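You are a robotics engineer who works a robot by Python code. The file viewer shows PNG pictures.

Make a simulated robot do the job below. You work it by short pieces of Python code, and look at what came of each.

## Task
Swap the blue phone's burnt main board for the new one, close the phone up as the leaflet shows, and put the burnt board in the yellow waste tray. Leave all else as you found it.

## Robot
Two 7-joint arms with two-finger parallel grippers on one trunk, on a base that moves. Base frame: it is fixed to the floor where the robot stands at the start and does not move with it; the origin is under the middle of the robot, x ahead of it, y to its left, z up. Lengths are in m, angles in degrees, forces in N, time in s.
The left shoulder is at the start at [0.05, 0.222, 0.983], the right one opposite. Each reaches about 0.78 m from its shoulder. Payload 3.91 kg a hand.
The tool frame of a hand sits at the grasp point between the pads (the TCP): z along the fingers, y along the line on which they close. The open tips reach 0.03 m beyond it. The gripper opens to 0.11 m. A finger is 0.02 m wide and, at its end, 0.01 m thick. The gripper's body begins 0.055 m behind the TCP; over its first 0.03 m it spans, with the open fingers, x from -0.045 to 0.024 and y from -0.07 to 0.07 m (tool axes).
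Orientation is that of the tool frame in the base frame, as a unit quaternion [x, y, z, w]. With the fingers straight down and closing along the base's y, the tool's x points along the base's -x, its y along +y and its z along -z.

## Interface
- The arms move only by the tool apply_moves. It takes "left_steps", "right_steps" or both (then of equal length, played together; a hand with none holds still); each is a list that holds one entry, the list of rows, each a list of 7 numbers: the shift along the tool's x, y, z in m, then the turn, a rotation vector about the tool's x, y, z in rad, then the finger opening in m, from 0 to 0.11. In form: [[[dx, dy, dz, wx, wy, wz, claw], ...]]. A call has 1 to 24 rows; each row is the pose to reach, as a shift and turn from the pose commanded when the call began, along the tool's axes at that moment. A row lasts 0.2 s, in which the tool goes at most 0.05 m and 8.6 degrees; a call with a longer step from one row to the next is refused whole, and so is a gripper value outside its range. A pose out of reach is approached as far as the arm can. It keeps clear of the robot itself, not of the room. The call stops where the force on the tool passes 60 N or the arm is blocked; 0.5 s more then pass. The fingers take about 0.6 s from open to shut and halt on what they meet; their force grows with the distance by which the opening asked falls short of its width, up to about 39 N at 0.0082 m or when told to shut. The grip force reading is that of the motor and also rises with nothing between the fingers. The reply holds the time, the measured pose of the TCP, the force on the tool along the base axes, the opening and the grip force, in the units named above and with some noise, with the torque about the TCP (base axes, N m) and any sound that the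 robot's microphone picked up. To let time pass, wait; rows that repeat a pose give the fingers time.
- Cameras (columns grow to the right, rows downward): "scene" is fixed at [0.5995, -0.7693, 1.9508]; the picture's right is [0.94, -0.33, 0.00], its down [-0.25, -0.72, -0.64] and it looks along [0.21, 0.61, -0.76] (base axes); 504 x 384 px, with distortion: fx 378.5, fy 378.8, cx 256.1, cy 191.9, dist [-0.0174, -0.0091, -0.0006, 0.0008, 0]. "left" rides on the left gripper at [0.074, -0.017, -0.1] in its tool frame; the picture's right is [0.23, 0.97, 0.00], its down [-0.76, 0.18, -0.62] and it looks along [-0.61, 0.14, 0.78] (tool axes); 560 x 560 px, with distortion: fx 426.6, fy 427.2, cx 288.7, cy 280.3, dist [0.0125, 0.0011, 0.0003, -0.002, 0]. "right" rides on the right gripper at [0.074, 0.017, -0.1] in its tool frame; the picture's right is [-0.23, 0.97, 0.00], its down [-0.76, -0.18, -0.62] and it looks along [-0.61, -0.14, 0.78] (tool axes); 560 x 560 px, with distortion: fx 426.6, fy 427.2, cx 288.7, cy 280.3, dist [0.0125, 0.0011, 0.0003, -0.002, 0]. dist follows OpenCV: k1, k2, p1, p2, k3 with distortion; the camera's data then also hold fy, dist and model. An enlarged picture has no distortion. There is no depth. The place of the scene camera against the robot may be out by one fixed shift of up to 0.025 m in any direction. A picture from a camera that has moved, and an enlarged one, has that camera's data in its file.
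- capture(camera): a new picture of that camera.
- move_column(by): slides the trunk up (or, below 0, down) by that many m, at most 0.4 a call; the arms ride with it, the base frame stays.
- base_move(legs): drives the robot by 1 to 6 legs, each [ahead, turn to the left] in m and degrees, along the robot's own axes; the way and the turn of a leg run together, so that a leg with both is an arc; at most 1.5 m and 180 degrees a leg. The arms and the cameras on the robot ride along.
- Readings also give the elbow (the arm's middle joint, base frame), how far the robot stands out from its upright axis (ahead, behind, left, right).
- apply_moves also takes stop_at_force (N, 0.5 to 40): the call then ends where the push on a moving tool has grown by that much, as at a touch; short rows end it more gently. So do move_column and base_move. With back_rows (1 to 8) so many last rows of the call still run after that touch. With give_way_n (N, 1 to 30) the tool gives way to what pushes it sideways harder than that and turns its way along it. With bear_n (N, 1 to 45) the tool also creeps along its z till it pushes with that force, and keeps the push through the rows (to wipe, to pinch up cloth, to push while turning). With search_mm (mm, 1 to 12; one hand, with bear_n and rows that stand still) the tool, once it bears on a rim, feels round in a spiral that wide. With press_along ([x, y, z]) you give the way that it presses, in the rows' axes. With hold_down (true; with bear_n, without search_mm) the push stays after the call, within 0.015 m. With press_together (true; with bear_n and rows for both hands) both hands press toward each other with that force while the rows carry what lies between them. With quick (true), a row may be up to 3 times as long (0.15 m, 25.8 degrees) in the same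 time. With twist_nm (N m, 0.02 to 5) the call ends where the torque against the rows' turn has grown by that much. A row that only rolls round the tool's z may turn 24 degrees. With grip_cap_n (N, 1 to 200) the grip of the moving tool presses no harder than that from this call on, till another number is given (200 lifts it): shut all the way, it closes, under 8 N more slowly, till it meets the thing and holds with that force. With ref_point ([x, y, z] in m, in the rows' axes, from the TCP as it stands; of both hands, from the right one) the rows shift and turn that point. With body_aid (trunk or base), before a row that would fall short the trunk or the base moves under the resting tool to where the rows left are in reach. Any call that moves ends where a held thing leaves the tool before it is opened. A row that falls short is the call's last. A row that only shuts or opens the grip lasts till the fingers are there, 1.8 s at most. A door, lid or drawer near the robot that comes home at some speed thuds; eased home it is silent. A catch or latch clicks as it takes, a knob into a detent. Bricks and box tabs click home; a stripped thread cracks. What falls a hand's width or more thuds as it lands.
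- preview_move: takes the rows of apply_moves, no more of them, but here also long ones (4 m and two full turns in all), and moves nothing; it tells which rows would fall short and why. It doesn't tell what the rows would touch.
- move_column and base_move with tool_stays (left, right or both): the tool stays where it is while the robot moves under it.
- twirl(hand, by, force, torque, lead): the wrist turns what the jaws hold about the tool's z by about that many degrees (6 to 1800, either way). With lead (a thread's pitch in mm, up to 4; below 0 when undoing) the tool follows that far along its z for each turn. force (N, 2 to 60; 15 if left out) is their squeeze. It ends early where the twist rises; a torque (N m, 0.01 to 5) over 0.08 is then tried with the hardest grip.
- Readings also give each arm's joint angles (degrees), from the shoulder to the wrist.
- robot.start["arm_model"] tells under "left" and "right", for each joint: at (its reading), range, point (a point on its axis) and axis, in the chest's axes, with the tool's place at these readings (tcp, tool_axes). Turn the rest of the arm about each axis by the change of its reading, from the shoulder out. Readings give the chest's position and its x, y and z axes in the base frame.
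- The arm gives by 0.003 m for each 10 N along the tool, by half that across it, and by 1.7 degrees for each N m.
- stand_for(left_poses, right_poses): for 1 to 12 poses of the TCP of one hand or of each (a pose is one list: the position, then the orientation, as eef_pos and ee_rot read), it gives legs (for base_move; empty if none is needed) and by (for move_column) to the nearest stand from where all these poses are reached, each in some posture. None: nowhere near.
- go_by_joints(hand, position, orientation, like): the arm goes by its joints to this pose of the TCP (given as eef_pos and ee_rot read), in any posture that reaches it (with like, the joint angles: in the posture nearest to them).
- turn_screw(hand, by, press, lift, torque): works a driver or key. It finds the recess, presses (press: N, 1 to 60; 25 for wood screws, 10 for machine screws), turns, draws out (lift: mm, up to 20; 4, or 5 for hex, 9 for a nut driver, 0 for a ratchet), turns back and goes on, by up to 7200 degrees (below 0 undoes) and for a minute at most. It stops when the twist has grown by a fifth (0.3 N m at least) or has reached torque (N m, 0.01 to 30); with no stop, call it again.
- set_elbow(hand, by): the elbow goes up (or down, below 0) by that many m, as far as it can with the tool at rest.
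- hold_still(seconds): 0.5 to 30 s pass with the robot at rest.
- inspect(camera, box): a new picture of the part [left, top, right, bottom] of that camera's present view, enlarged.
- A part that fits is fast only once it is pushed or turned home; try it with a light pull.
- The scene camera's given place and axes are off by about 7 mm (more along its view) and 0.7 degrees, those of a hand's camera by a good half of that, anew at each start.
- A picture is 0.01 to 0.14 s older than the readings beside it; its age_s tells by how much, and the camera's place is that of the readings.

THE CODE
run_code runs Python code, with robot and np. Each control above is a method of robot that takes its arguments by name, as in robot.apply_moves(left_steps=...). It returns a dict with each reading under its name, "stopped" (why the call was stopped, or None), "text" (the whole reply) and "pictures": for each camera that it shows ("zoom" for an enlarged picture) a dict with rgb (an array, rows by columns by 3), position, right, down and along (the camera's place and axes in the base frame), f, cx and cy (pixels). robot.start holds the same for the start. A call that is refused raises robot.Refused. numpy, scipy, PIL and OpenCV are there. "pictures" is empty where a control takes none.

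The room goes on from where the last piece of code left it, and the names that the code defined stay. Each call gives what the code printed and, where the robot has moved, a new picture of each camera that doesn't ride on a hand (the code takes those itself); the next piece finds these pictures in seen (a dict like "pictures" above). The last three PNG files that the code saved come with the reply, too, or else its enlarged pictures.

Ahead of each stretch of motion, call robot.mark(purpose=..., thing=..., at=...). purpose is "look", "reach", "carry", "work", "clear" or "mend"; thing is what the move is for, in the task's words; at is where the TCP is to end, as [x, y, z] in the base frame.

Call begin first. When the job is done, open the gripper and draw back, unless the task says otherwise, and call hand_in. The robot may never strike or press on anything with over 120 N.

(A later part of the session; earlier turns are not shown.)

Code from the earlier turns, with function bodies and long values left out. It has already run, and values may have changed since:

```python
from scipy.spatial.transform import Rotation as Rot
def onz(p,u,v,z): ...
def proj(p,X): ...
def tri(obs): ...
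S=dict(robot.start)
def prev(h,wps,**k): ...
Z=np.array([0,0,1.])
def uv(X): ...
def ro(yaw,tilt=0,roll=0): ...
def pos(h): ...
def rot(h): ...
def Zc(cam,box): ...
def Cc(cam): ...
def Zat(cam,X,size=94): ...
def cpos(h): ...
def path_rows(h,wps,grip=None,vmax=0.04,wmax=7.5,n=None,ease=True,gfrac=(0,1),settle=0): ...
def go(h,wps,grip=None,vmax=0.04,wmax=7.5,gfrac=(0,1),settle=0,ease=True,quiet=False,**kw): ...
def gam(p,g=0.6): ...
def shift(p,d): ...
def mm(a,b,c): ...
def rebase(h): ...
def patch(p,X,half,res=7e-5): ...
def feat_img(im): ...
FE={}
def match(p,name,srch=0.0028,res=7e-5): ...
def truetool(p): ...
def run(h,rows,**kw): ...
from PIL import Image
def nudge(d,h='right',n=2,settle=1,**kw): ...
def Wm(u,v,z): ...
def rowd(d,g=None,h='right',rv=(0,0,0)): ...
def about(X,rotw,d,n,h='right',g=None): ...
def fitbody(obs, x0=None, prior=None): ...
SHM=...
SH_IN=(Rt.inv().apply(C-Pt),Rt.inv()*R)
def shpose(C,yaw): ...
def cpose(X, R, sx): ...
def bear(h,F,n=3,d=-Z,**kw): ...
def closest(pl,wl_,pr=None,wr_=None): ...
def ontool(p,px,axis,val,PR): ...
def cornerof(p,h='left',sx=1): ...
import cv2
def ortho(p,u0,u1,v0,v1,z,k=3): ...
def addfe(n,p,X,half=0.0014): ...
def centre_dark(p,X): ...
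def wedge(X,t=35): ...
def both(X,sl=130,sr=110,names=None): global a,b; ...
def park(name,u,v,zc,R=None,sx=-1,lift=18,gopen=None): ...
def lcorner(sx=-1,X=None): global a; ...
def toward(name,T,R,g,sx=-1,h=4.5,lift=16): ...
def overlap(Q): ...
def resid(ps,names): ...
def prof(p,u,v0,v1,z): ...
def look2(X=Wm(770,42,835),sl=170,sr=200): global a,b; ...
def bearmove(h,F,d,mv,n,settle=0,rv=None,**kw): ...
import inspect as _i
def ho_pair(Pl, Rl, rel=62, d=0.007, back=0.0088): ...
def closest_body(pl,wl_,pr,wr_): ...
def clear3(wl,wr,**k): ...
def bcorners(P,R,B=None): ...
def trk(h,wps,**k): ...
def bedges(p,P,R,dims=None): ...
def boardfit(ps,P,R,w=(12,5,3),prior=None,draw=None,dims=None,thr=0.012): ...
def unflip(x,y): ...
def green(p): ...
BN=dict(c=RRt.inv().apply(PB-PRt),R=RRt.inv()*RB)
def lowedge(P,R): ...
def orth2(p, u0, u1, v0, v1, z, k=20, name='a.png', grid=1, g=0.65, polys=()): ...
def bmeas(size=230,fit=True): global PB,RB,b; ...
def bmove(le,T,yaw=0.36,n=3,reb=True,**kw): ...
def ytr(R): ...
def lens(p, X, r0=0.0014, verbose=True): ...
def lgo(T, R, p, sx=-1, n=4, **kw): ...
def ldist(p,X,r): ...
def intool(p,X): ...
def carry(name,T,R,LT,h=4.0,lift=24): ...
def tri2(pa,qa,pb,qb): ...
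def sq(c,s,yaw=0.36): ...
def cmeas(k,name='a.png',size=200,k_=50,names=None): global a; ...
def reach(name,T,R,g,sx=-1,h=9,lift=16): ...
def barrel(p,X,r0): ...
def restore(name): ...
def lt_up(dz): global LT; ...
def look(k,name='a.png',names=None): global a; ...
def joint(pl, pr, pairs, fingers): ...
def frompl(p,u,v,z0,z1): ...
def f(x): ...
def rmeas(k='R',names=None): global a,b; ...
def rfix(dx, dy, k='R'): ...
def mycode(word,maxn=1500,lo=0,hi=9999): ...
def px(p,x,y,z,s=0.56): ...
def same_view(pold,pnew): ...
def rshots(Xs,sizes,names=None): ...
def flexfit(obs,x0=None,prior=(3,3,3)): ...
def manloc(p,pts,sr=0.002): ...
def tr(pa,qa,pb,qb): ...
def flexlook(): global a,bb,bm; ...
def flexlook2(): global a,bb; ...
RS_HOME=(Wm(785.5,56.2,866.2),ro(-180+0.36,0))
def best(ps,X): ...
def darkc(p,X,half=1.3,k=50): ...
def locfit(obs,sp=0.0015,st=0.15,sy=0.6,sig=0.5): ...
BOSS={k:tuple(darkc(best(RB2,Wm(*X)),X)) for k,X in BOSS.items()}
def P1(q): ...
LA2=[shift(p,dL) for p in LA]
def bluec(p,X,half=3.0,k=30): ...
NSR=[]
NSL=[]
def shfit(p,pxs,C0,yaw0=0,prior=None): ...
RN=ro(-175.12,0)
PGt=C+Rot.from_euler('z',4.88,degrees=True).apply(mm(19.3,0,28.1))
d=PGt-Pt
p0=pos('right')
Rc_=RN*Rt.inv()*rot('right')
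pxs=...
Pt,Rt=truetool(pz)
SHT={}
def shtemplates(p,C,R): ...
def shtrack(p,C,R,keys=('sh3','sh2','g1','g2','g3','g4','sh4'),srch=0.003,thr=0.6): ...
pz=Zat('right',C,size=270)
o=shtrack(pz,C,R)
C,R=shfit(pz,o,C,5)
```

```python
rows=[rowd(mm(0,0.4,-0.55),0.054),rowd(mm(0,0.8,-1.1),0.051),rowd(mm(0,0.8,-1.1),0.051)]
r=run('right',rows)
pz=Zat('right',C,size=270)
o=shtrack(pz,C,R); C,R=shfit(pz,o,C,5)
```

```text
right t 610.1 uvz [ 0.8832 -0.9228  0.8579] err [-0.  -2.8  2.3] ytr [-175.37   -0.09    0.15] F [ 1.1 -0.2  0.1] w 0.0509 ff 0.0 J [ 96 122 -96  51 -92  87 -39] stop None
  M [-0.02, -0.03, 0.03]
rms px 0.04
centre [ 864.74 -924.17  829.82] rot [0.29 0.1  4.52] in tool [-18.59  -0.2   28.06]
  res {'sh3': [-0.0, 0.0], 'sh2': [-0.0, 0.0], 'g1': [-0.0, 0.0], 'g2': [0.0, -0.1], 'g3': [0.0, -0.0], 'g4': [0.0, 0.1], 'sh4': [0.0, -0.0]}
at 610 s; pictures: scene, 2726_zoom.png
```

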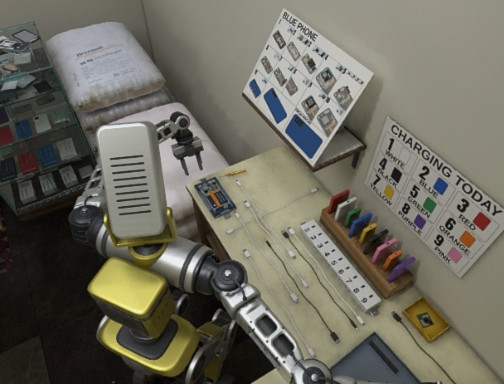

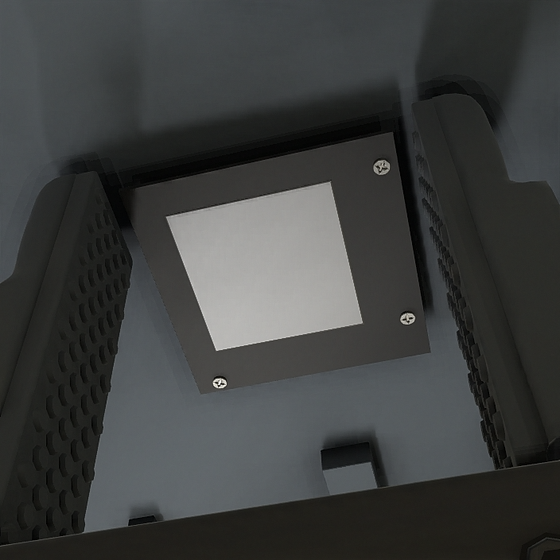

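```python
r=run('right',[rowd(np.zeros(3),g) for g in (0.0478,0.0455,0.0435,0.0435,0.0435)])
pz=Zat('right',C,size=270)
o=shtrack(pz,C,R); C,R=shfit(pz,o,C,5)
Image.fromarray(gam(pz,0.65)['rgb']).resize((1000,1000),Image.BICUBIC).save('a.png')
```

```text
right t 611.3 uvz [ 0.8831 -0.9229  0.8578] err [-0.2 -2.9  2.2] ytr [-175.38   -0.1     0.11] F [ 0.4 -0.1 -0.5] w 0.0455 ff 9.6 J [ 96 122 -96  51 -92  87 -39] stop None
  > left_mean force: [0.05, 0.26, 0.04]
  > right_mean force: [-0.19, -0.12, -0.11]
  M [-0.01, -0.01, 0.01]
rms px 2.14
centre [ 865.15 -924.63  831.17] rot [-0.32 -2.04  3.54] in tool [-18.1    0.25  26.6 ]
  res {'sh3': [0.1, 0.8], 'sh2': [-1.4, -1.9], 'g1': [0.7, 1.5], 'g2': [-0.6, -0.7], 'g3': [0.7, 1.1], 'g4': [3.5, 3.5], 'sh4': [-3.1, -4.3]}
at 611 s; pictures: scene, a.png
```

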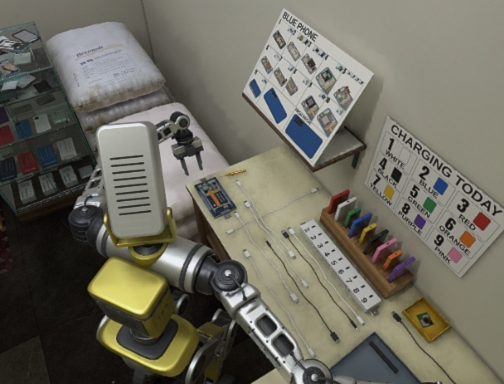

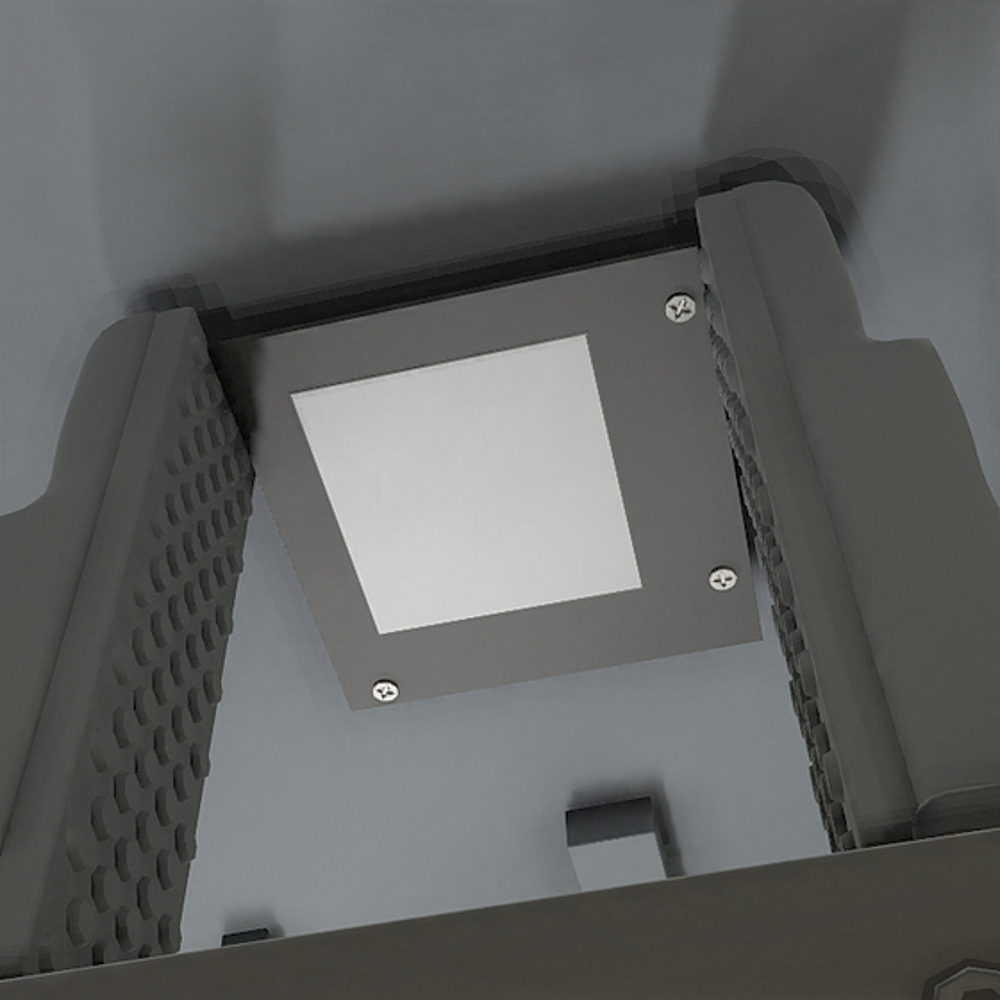

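```python
KS=('sh3','sh2','g1','g2','g3','g4')
o.pop('sh4',None); C,R=shfit(pz,o,C,5)
Pt,Rt=truetool(pz); SI=(Rt.inv().apply(C-Pt),Rt.inv()*R)
robot.mark(purpose='carry',thing='shield with its three screws, back into the phone',at=[float(x) for x in RS_HOME[0]])
rebase('right'); p0=pos('right')
go('right',[(p0+mm(0,0.5,8),None,0.008),(p0+mm(2,12,36),None,0.02)])
def shin(size=270):
    global pz,SI
    Pt,Rt=pos('right'),rot('right'); pz=Zat('right',Pt+Rt.apply(SI[0]),size=size); Pt,Rt=truetool(pz)
    C,R=Pt+Rt.apply(SI[0]),Rt*SI[1]; o=shtrack(pz,C,R,KS); C,R=shfit(pz,o,C,np.degrees(R.as_rotvec()[2])); SI=(Rt.inv().apply(C-Pt),Rt.inv()*R); return C,R
C,R=shin()
Image.fromarray(gam(pz,0.65)['rgb']).resize((1000,1000),Image.BICUBIC).save('a.png')
```

```text
rms px 0.04
centre [ 864.54 -924.38  829.9 ] rot [-0.15 -0.03  4.29] in tool [-18.68  -0.05  27.87]
  res {'sh3': [-0.0, 0.0], 'sh2': [0.0, 0.1], 'g1': [-0.0, -0.0], 'g2': [-0.0, -0.1], 'g3': [0.0, -0.0], 'g4': [0.0, 0.1]}
right t 612.3 uvz [ 0.8838 -0.912   0.8932] err [-1.3 -1.1 -0.6] ytr [-175.44   -0.08    0.09] F [ 0.3 -0.1 -0.2] w 0.0455 ff 9.2 J [ 92 124 -88  56 -93  92 -36] stop None
rms px 0.06
centre [ 865.16 -913.51  865.3 ] rot [-0.13  0.06  4.21] in tool [-18.71  -0.04  27.88]
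  res {'sh3': [0.0, -0.1], 'sh2': [-0.1, 0.1], 'g1': [0.0, -0.0], 'g2': [0.0, -0.1], 'g3': [0.0, 0.0], 'g4': [-0.1, 0.1]}
at 612 s; pictures: scene, a.png
```

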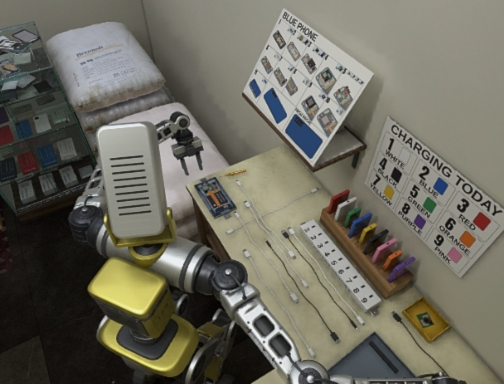

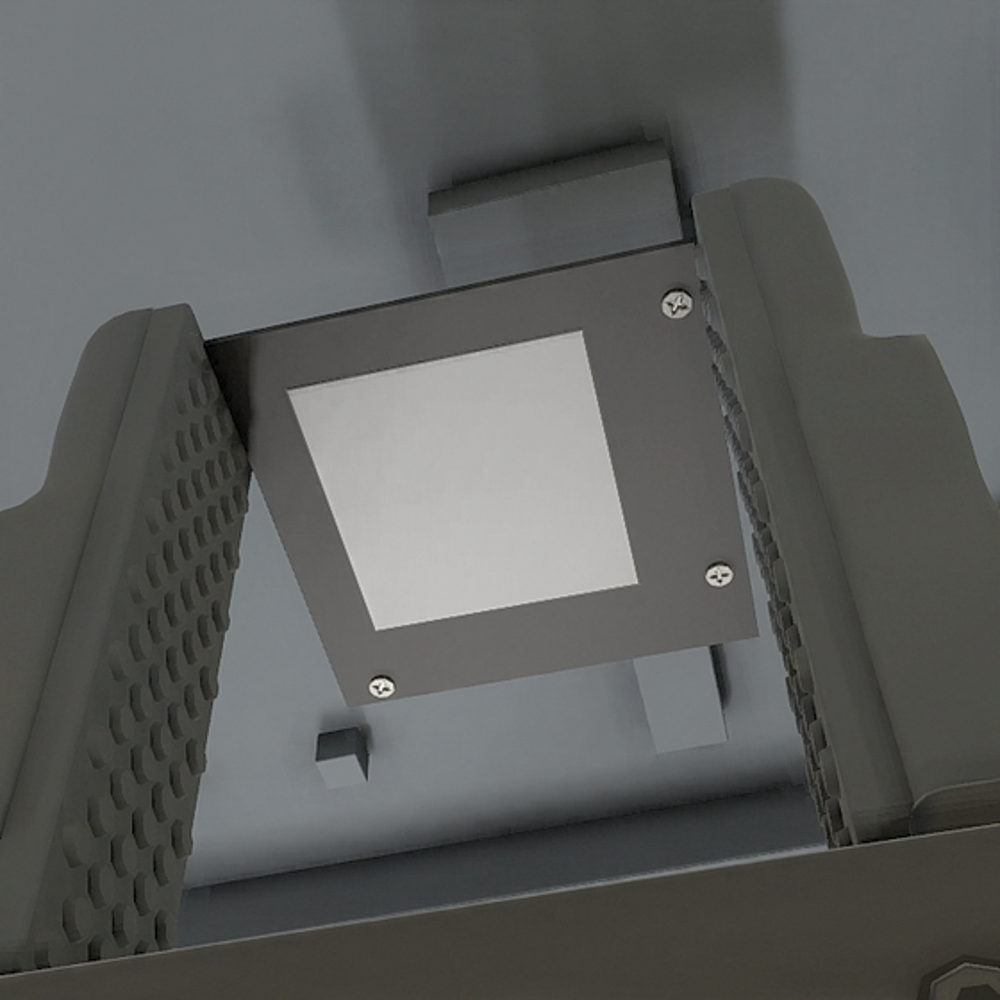

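```python
RH=Rot.from_euler('z',-0.15,degrees=True)*SI[1].inv(); print(ytr(RH))
PH=Wm(767.55,56.1,838.6)-RH.apply(SI[0]); print(uv(PH)*1000)
rebase('right'); p0=pos('right')
wr=[(Wm(897,-770,920),ro(-176.5,0),0.049),(Wm(905,-500,925),ro(-178,0),0.049),(Wm(868,-250,918),ro(-179,0),0.049),(Wm(800,-10,900),RH,0.049),(PH+mm(0,-4,20),RH,0.03),(PH+mm(0,0,9),RH,0.010)]
qs=trk('right',wr+[(PH,RH)]); print(len(path_rows('right',wr[:3])),robot.start['arm_model']['right']['range'])
prev('right',wr[:4]); closest((pos('left'),rot('left')),0.05,(PH,RH),0.046)
```

```text
[-179.8   -0.1   -0. ]
[786.1906  56.1107 866.5243]
right [ 0.897 -0.77   0.92 ] J [ 91 131 -84  94 -90  97  -4] err 0.0 elb [ 0.61 -0.75  1.07] wr [ 0.9  -0.77  1.11]
right [ 0.905 -0.5    0.925] J [ 91 108 -83 126 -85  97  54] err 0.0 elb [ 0.73 -0.72  1.08] wr [ 0.91 -0.5   1.11]
right [ 0.868 -0.25   0.918] J [ 91  57 -84 120 -86  95  99] err 0.0 elb [ 0.9  -0.54  1.08] wr [ 0.87 -0.25  1.11]
right [ 0.8  -0.01  0.9 ] J [ 90   9 -88  79 -91  92 107] err 0.0 elb [ 0.86 -0.29  1.08] wr [ 0.8  -0.01  1.09]
right [0.786 0.052 0.887] J [ 89  -5 -89  58 -92  91 100] err 0.0 elb [ 0.82 -0.23  1.07] wr [0.79 0.05 1.08]
right [0.786 0.056 0.876] J [ 88  -6 -89  57 -92  90 100] err 0.0 elb [ 0.82 -0.23  1.07] wr [0.79 0.06 1.07]
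right [0.786 0.056 0.867] J [ 87  -6 -90  57 -93  89 100] err 0.0 elb [ 0.81 -0.23  1.06] wr [0.79 0.06 1.06]
15 [[-66.0, 170.0], [-23.0, 147.0], [-147.0, 147.0], [2.0, 144.0], [-164.0, 164.0], [-115.0, 115.0], [-172.0, 172.0]]
20 every row is in reach
min 0.0186 L [-45.  15. -60.] R [-12. -70. -77.]
at 612 s; pictures: scene
```

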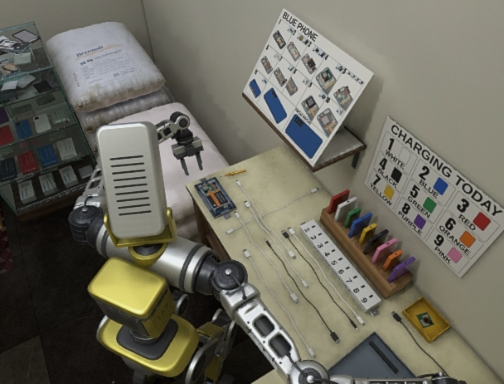

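```python
go('right',wr[:3])
assert S['right_grip_width']>0.0445
r=prev('right',wr[3:]); assert 'every row is in reach' in r['text']
go('right',wr[3:],settle=1)
C,R=shin()
Image.fromarray(gam(pz,0.65)['rgb']).resize((1000,1000),Image.BICUBIC).save('a.png')
la=Zat('left',Wm(768,56,842),size=150); Image.fromarray(gam(la,0.65)['rgb']).resize((1000,1000),Image.BICUBIC).save('b.png')
c=Cc('right'); Image.fromarray(gam(c,0.7)['rgb']).resize((1120,1120),Image.BICUBIC).save('c.png')
```

```text
right t 615.8 uvz [ 0.8654 -0.2474  0.9201] err [-2.6  2.6  2.1] ytr [-178.9    -0.07   -0.06] F [-0.4 -0.3 -0.6] w 0.0455 ff 9.6 J [ 91  57 -84 120 -86  96 100] stop None
12 every row is in reach
right t 618.7 uvz [0.7832 0.0557 0.8777] err [-3.  -0.4  2.2] ytr [-179.39   -0.17   -0.07] F [ 1.1 -0.7 -1.2] w 0.0455 ff 9.6 J [ 89  -6 -90  57 -91  90 100] stop None
rms px 0.2
centre [764.72  55.48 849.85] rot [ 0.14 -0.03  0.36] in tool [-18.54   0.02  27.8 ]
  res {'sh3': [0.4, -0.2], 'sh2': [-0.0, 0.2], 'g1': [0.2, -0.1], 'g2': [-0.1, -0.2], 'g3': [-0.4, 0.1], 'g4': [-0.0, 0.2]}
at 619 s; pictures: scene, a.png, b.png, c.png
```

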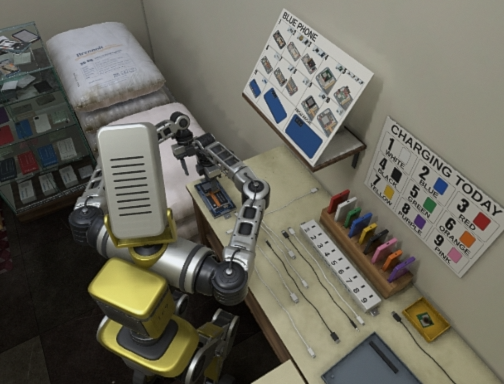

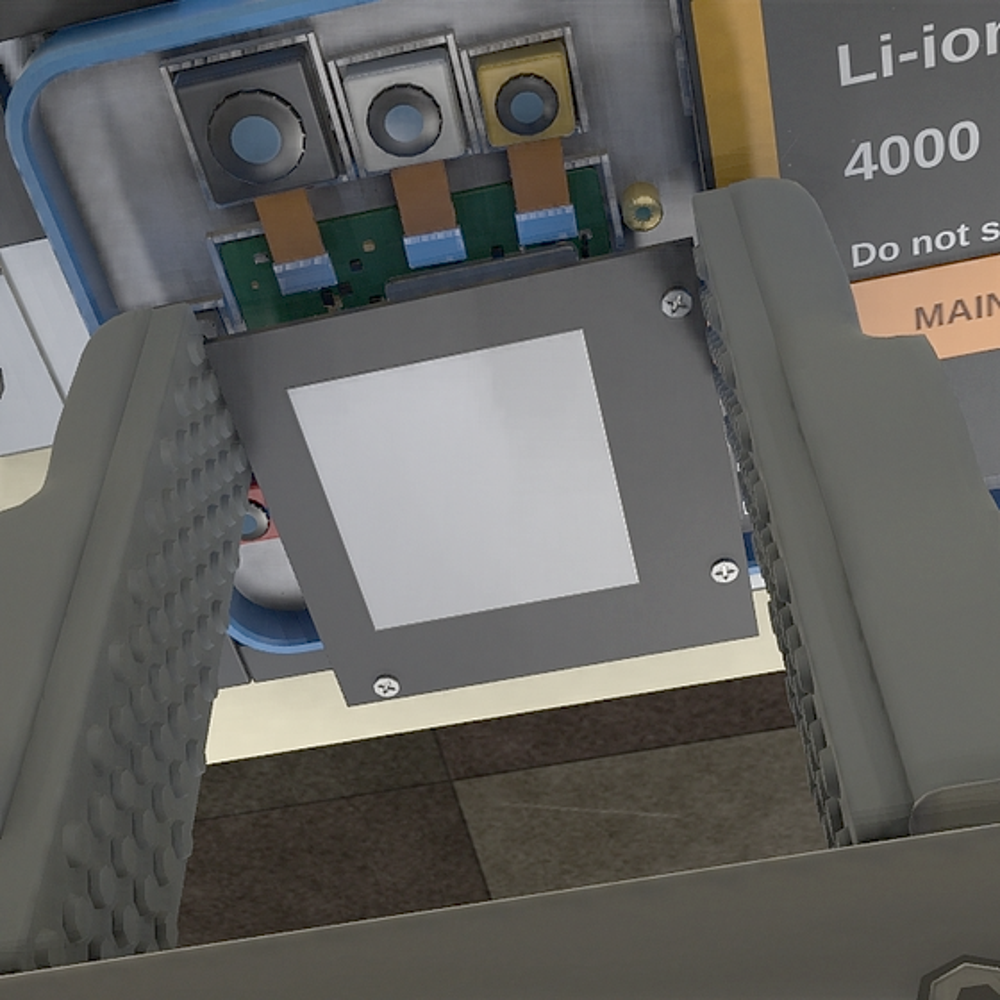

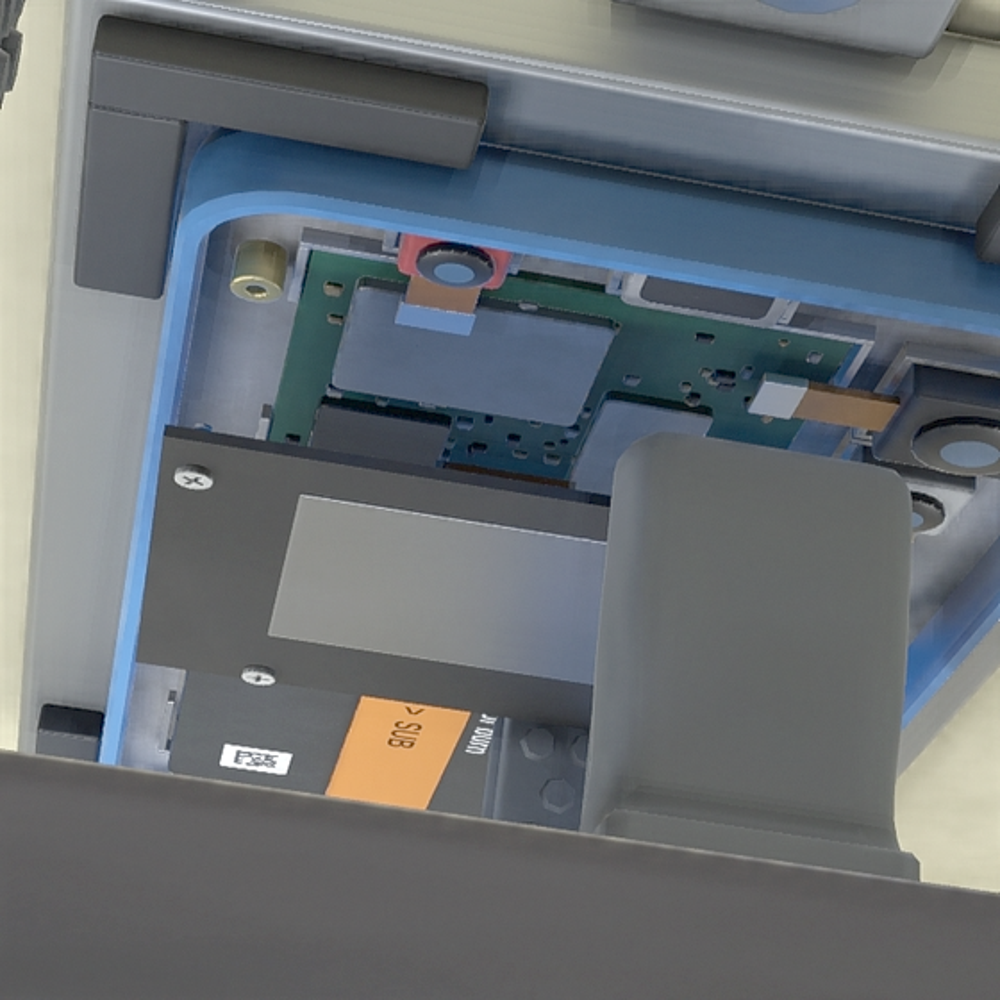

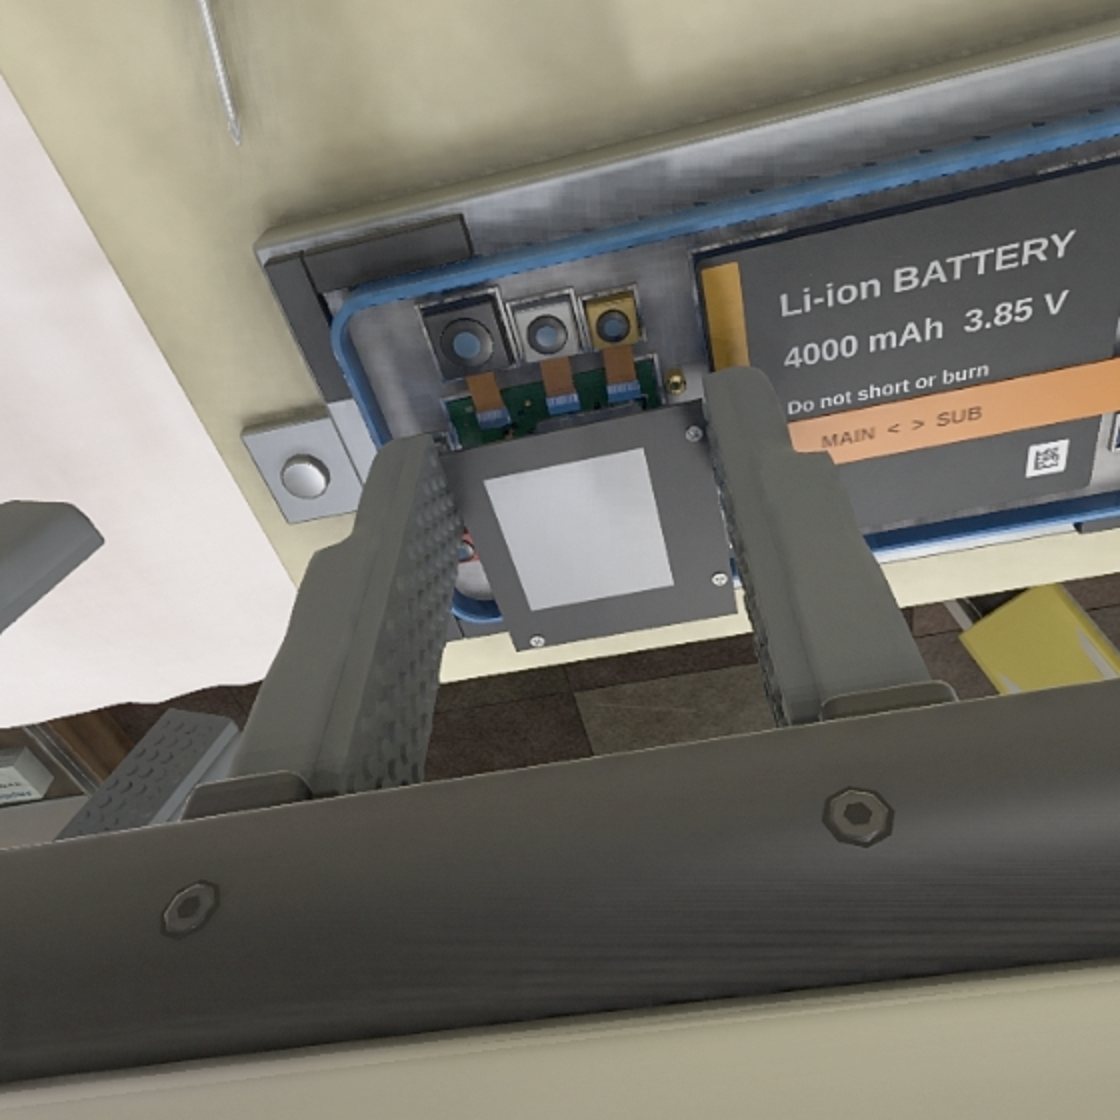

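```python
def zooms(cam,Xs,sizes):
    c0=Cc(cam); zs=[]
    for X,size in zip(Xs,sizes):
        c=proj(c0,X); l=int(np.clip(c[0]-size/2,0,560-size)); t=int(np.clip(c[1]-size/2,0,560-size)); zs.append(Zc(cam,[l,t,l+size,t+size]))
    return zs
def loc2(ps,names,thr=0.7,srch=0.0035,extra=(),**k):
    d=np.zeros(6)
    for it in range(2):
        obs=list(extra);nm=['x']*len(obs)
        for n in names:
            qs_=[shift(p,d) for p in ps]; cand=[(q['f'],i) for i,q in enumerate(qs_) if np.abs(proj(q,FE[n][0])-280).max()<280-1.2*FE[n][2]*q['f']/np.linalg.norm(FE[n][0]-q['position'])]
            if not cand: continue
            i=max(cand)[1]; m=match(qs_[i],n,srch if it==0 else 0.0008)
            if m and m[0]>thr: obs.append((ps[i],FE[n][0],*m[1])); nm.append(n)
        if it==0 and len(obs)>2:
            off=np.array([onz(o[0],o[2],o[3],o[1][2])-o[1] for o in obs]); D=np.linalg.norm(off[:,None]-off[None],axis=2); b_=(D<0.0007).sum(1).argmax(); obs=[o for o,kk in zip(obs,D[b_]<0.001) if kk]
        import io,contextlib
        if it==0:
            with contextlib.redirect_stdout(io.StringIO()): d=locfit(obs,**k)
        else: print(nm,end=' '); d=locfit(obs,**k)
    return [shift(p,d) for p in ps]
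def shview(name='a.png'):
    global RZ,LZ,C,R
    Pt,Rt=pos('right'),rot('right'); C0=Pt+Rt.apply(SI[0]); R0_=Rt*SI[1]
    hs=[C0+R0_.apply(SHM['scr%d'%i]) for i in(1,2,3)]
    RZ=loc2(zooms('right',[Wm(801,58,837),Wm(797,18,837),hs[0],hs[1],hs[2],C0],[130,130,94,94,94,270]),NSR)
    Pt,Rt=truetool(RZ[-1]); C,R=Pt+Rt.apply(SI[0]),Rt*SI[1]
    o=shtrack(RZ[-1],C,R,KS); C,R=shfit(RZ[-1],o,C,0)
    LZ=loc2(zooms('left',[Wm(756,60,838),Wm(790,60,838),Wm(768,40,837)],[94,94,170]),NSL+['Lb1'])
    ims=[]
    for ps in (RZ[2:5],[LZ[0]]*3):
        for i,p in enumerate(ps):
            X=uv(C+R.apply(SHM['scr%d'%(i+1)]))*1000; B_=BOSS[str(i+1)]
            ims.append(orth2(p,X[0]-3,X[0]+3,X[1]-3,X[1]+3,X[2],k=55,name=None,g=0.7,polys=[([(x+r_*np.cos(t),y+r_*np.sin(t)) for t in np.linspace(0,6.28,40)],col) for x,y,r_,col in((X[0],X[1],1.35,'cyan'),(B_[0],B_[1],0.2,'red'),(B_[0],B_[1],1.35,'red'))]))
    o=Image.new('RGB',(990,660))
    for i,im in enumerate(ims): o.paste(im,(330*(i%3),330*(i//3)))
    o.save(name)
addfe('Lb1',LA2[0],Wm(*BOSS['1']),0.0016)
shview()
Image.fromarray(gam(LZ[0],0.65)['rgb']).resize((1000,1000),Image.BICUBIC).save('b.png')
```

```text
['RM', 'Ryd', 'RL', 'RL2', 'Rf', 'Rf2', 'RD', 'RD2'] d [ 0.63 -0.33 -0.34] [ 0.12 -0.06  0.36] px res [0.2 0.4 0.1 0.2 0.3 0.1 0.2 0.1]
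rms px 0.19
centre [765.41  54.8  849.38] rot [ 0.24 -0.06  0.73] in tool [-18.54   0.02  27.82]
  res {'sh3': [0.4, -0.2], 'sh2': [-0.1, 0.2], 'g1': [0.2, -0.1], 'g2': [-0.0, -0.2], 'g3': [-0.3, 0.1], 'g4': [-0.1, 0.1]}
['LR', 'LM', 'Lb1'] d [ 0.2  -0.06 -0.51] [ 0.05 -0.01  0.21] px res [0.1 0.  0.1]
at 619 s; pictures: a.png, b.png
```

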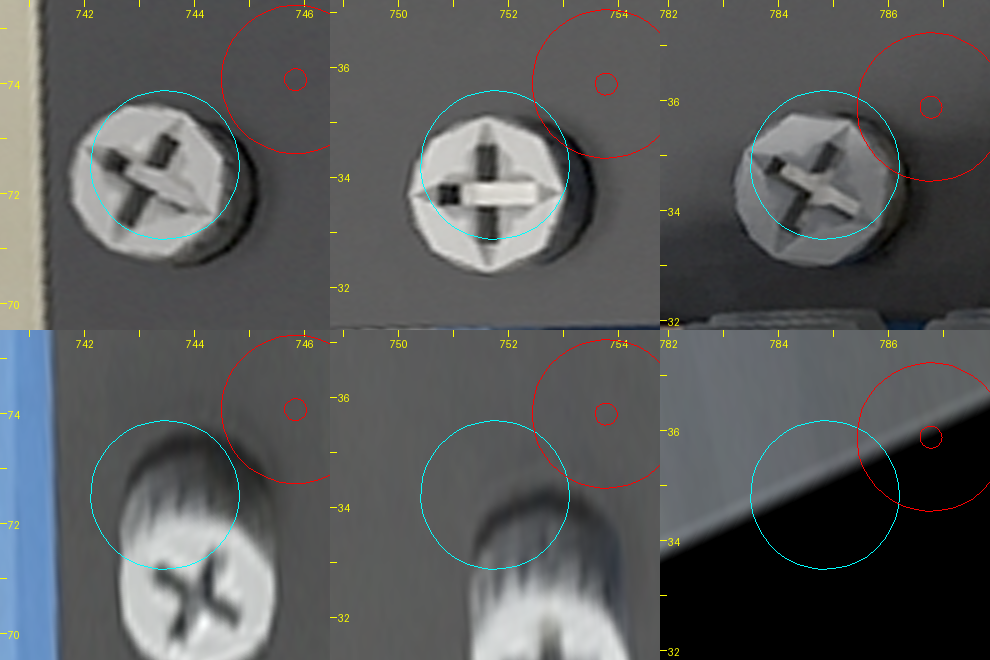

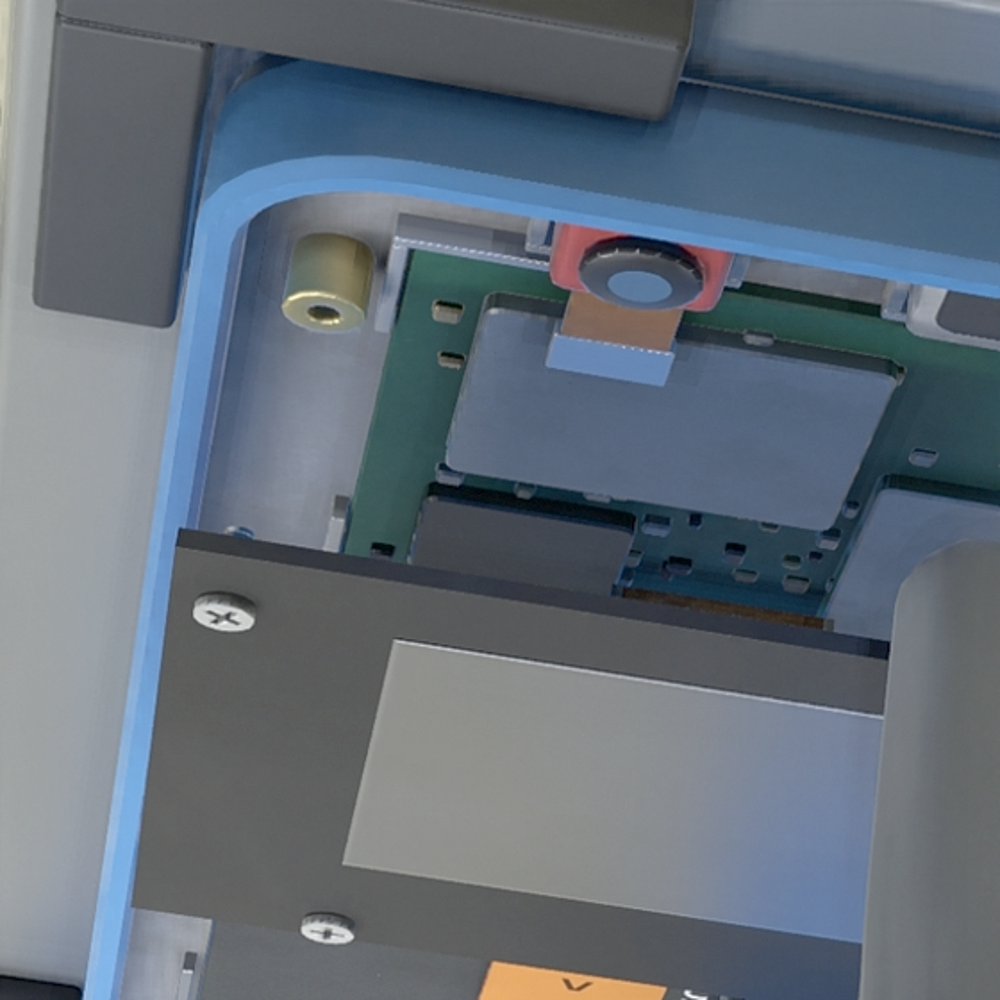

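```python
def headc(p,X,side=False,half=3.2,k=50):
    x=np.array(X,float)
    for it in range(2):
        im=np.array(orth2(p,x[0]-half,x[0]+half,x[1]-half,x[1]+half,x[2],k=k,name=None,g=0.7,grid=1000)).astype(float).mean(2); im=cv2.GaussianBlur(im,(0,0),2)
        yy,xx=np.indices(im.shape); n=(im.shape[0]-1)/2; rr=np.hypot(xx-n,yy-n)/k
        hi=np.percentile(im[rr<1.5],85); lo=np.percentile(im[(rr>2)&(rr<2.6)],50); m=(im>lo+0.45*(hi-lo))&(rr<(2.9 if it==0 else 1.9) if not side else np.abs(xx-n)/k<1.9)
        m=cv2.morphologyEx(m.astype(np.uint8),cv2.MORPH_CLOSE,cv2.getStructuringElement(cv2.MORPH_ELLIPSE,(31,31))); nl,lab,st,cen=cv2.connectedComponentsWithStats(m)
        if nl<2: return None
        j=1+np.argmax([(lab[rr<1.6]==j).sum() for j in range(1,nl)]); pts=np.argwhere(lab==j)[:,::-1].astype(np.int32); hull=cv2.convexHull(pts)
        if side: cx=(pts[:,0].min()+pts[:,0].max())/2; cy=pts[:,1].max()-1.38*k
        else: M=cv2.moments(hull); cx,cy=M['m10']/M['m00'],M['m01']/M['m00']
        x[0]+=(cx-n)/k; x[1]-=(cy-n)/k
    return x
def shmeas(dz=0.7):
    global HEAD
    HEAD={}; zs=[]; out={}
    for i in (1,2,3):
        X=uv(C+R.apply(SHM['scr%d'%i]))*1000; xr=headc(RZ[1+i],X); out[i]=xr
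        if i<3:
            g_=uv(onz(RZ[1+i],*proj(RZ[1+i],Wm(*xr)),(X[2]+dz)/1000))*1000; xl=headc(LZ[0],g_,side=True)
            T=tri([(RZ[1+i],*proj(RZ[1+i],Wm(*xr))),(LZ[0],*proj(LZ[0],Wm(*xl)))]); T=T[0] if isinstance(T,tuple) else T; T=uv(T)*1000
            zs.append(T[2]-X[2]); HEAD[i]=T; print(i,'R',xr.round(2),'L',xl.round(2),'T',T.round(2))
    X=out[3]; HEAD[3]=uv(onz(RZ[4],*proj(RZ[4],Wm(*X)),(X[2]+np.mean(zs))/1000))*1000
    A=np.array([HEAD[i][:2] for i in(1,2,3)]); B_=np.array([BOSS[k][:2] for k in '123']); e=B_-A; a_=A-A.mean(0)
    yaw=np.sum(a_[:,0]*e[:,1]-a_[:,1]*e[:,0])/np.sum(a_**2)
    print('heads z',[round(HEAD[i][2],2) for i in(1,2,3)],'dz',np.round(zs,2),'boss-head',e.round(2).tolist(),'mean',e.mean(0).round(2),'yaw',np.degrees(yaw).round(2),'rest',(e-e.mean(0)-yaw*np.c_[-a_[:,1],a_[:,0]]).round(2).tolist())
    return e.mean(0),np.degrees(yaw)
e,yaw=shmeas()
```

```text
1 R [742.35  72.3  850.24] L [744.05  72.23 850.94] T [743.76  72.09 851.17]
2 R [751.61  33.68 850.08] L [752.7   32.87 850.78] T [752.61  33.74 851.15]
heads z [np.float64(851.17), np.float64(851.15), np.float64(851.12)] dz [0.94 1.06] boss-head [[2.09, 1.99], [1.17, 1.96], [1.59, 1.43]] mean [1.62 1.79] yaw -0.94 rest [[0.05, -0.08], [-0.23, 0.03], [0.17, 0.05]]
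at 619 s; pictures: none, as the robot has not moved
```

```python
src=_i.getsource(headc).replace("(2.9 if it==0 else 1.9)","(1.95 if it==0 else 1.7)").replace("lo=np.percentile(im[(rr>2)&(rr<2.6)],50)","lo=np.percentile(im[(rr>1.9)&(rr<2.4)],50)").replace("for it in range(2)","for it in range(3)")
exec(src)
e,yaw=shmeas()
Pt,Rt=truetool(RZ[-1]); piv=Wm(*np.mean([HEAD[i] for i in(1,2,3)],0))-Pt
rebase('right')
rows=about(cpos('right')+piv,np.radians(yaw)*Z,mm(e[0],e[1],-9.6),5,'right')
# sideways first, then down
rows0=about(cpos('right')+piv,np.radians(yaw)*Z,mm(e[0],e[1],-4.5),2,'right')
rows=rows0+[about(cpos('right')+piv,np.radians(yaw)*Z,mm(e[0],e[1],dz),1,'right')[0] for dz in(-7.0,-8.7,-9.6,-9.6)]
assert abs(yaw)<1.2 and np.abs(e).max()<2.5
r=run('right',rows)
shview(); e,yaw=shmeas()
Image.fromarray(gam(LZ[0],0.65)['rgb']).resize((1000,1000),Image.BICUBIC).save('b.png')
```

```text
1 R [743.15  72.23 850.24] L [744.05  72.23 850.94] T [743.97  72.05 850.95]
2 R [751.61  33.68 850.08] L [752.69  32.88 850.78] T [752.6   33.74 851.14]
heads z [np.float64(850.95), np.float64(851.14), np.float64(851.0)] dz [0.71 1.06] boss-head [[1.88, 2.03], [1.18, 1.96], [1.65, 1.44]] mean [1.57 1.81] yaw -0.77 rest [[-0.04, -0.01], [-0.21, 0.04], [0.25, -0.04]]
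right t 620.0 uvz [0.785  0.0574 0.8682] err [0.2 0.2 0.1] ytr [-180.19   -0.17   -0.09] F [0.2 0.1 0. ] w 0.0455 ff 9.1 J [ 88  -7 -90  56 -92  89 100] stop None
  M [0.0, 0.03, -0.04]
['RM', 'Ryd', 'RL', 'RL2', 'Rf', 'Rf2', 'RD', 'RD2'] d [ 0.43 -0.01 -0.08] [ 0.12 -0.07  0.32] px res [0.1 0.4 0.  0.2 0.2 0.2 0.1 0. ]
rms px 0.04
centre [767.23  57.09 840.35] rot [ 0.31 -0.12 -0.03] in tool [-18.38   0.08  27.6 ]
  res {'g1': [-0.0, 0.0], 'g2': [0.0, -0.0], 'g3': [-0.0, 0.0], 'g4': [0.0, -0.0]}
['LR', 'LM', 'Lb1'] d [ 0.12 -0.23 -0.47] [0.06 0.   0.22] px res [0.2 0.1 0.2]
1 R [745.27  74.84 841.2 ] L [745.9   75.29 841.9 ] T [745.84  74.72 841.69]
2 R [753.11  36.23 841.01] L [753.98  35.98 841.71] T [753.93  36.27 841.87]
heads z [np.float64(841.69), np.float64(841.87), np.float64(841.76)] dz [0.49 0.86] boss-head [[0.01, -0.64], [-0.14, -0.58], [0.29, -0.61]] mean [ 0.05 -0.61] yaw 0.05 rest [[-0.02, -0.01], [-0.21, 0.04], [0.23, -0.03]]
at 620 s; pictures: scene, a.png, b.png
```

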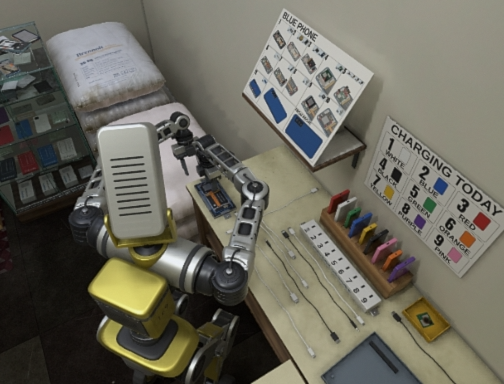

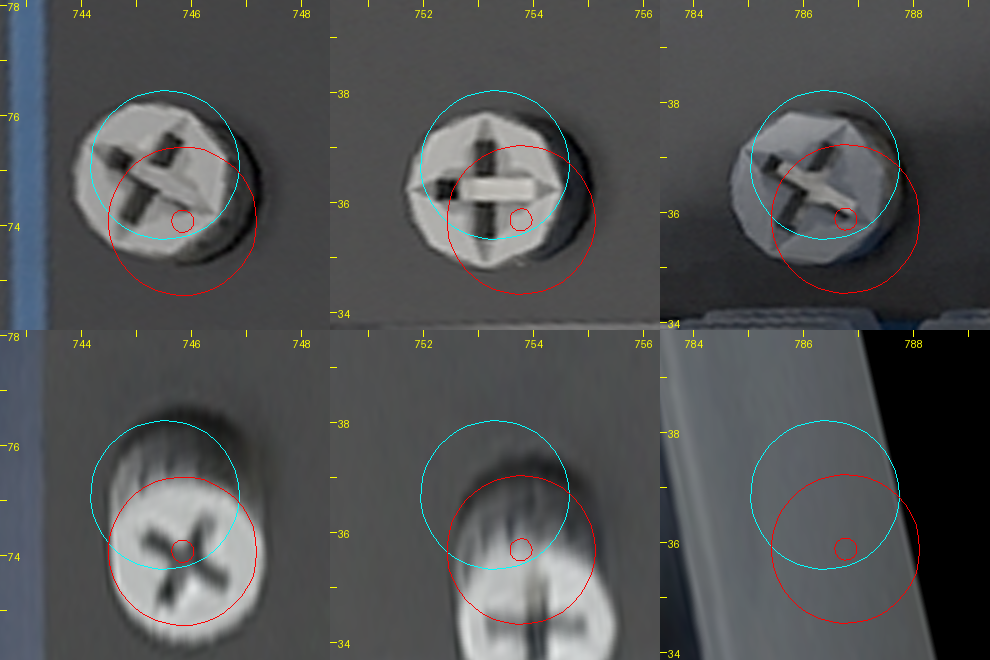

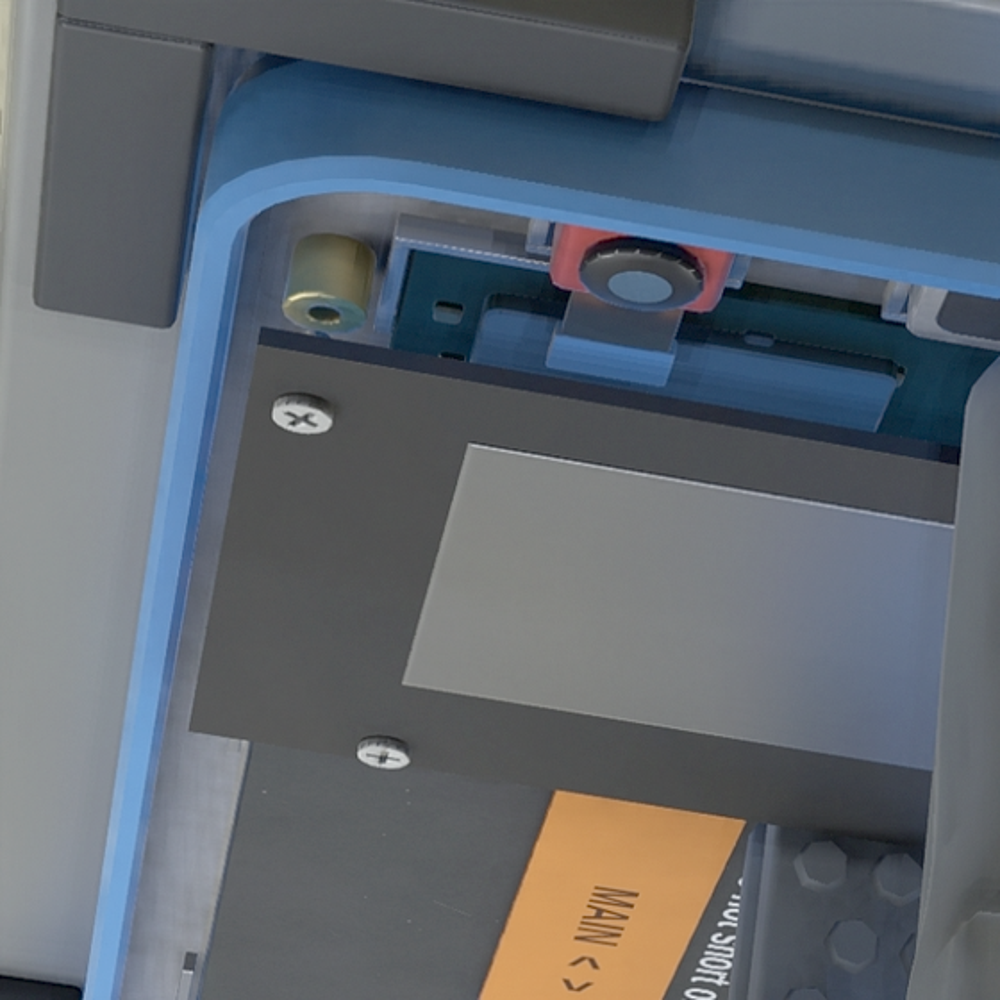

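```python
r=nudge(mm(0.0,-0.55,-1.6),'right',n=2,settle=1)
shview(); e,yaw=shmeas()
Image.fromarray(gam(LZ[0],0.65)['rgb']).resize((1000,1000),Image.BICUBIC).save('b.png')
```

```text
right t 620.7 uvz [0.7864 0.0576 0.8671] err [1.5 1.  0.6] ytr [-180.26   -0.14   -0.09] F [ 0.7 -0.4  0.5] w 0.0455 ff 9.5 J [ 88  -7 -90  56 -92  89 100] stop None
  M [0.04, 0.02, 0.02]
['RM', 'Ryd', 'RL', 'RL2', 'Rf', 'Rf2', 'RD', 'RD2'] d [-0.92 -0.32 -0.56] [ 0.1  -0.04  0.4 ] px res [0.1 0.3 0.  0.2 0.2 0.2 0.1 0. ]
rms px 0.04
centre [767.15  56.89 838.81] rot [ 0.29 -0.06 -0.01] in tool [-18.38   0.08  27.61]
  res {'g1': [-0.0, 0.0], 'g2': [0.1, -0.0], 'g3': [-0.1, 0.0], 'g4': [0.0, -0.0]}
['LR', 'LM', 'Lyb'] d [ 0.23 -0.1  -0.5 ] [0.03 0.03 0.21] px res [0. 0. 0.]
1 R [745.37  74.54 839.68] L [746.17  74.99 840.38] T [746.07  74.41 840.21]
2 R [753.05  36.02 839.49] L [753.52  33.89 840.19] T [753.69  35.94 840.76]
heads z [np.float64(840.21), np.float64(840.76), np.float64(840.43)] dz [0.53 1.27] boss-head [[-0.22, -0.33], [0.09, -0.25], [0.14, -0.4]] mean [ 0.01 -0.32] yaw 0.19 rest [[-0.14, 0.05], [0.05, 0.11], [0.1, -0.15]]
at 622 s; pictures: scene, a.png, b.png
```

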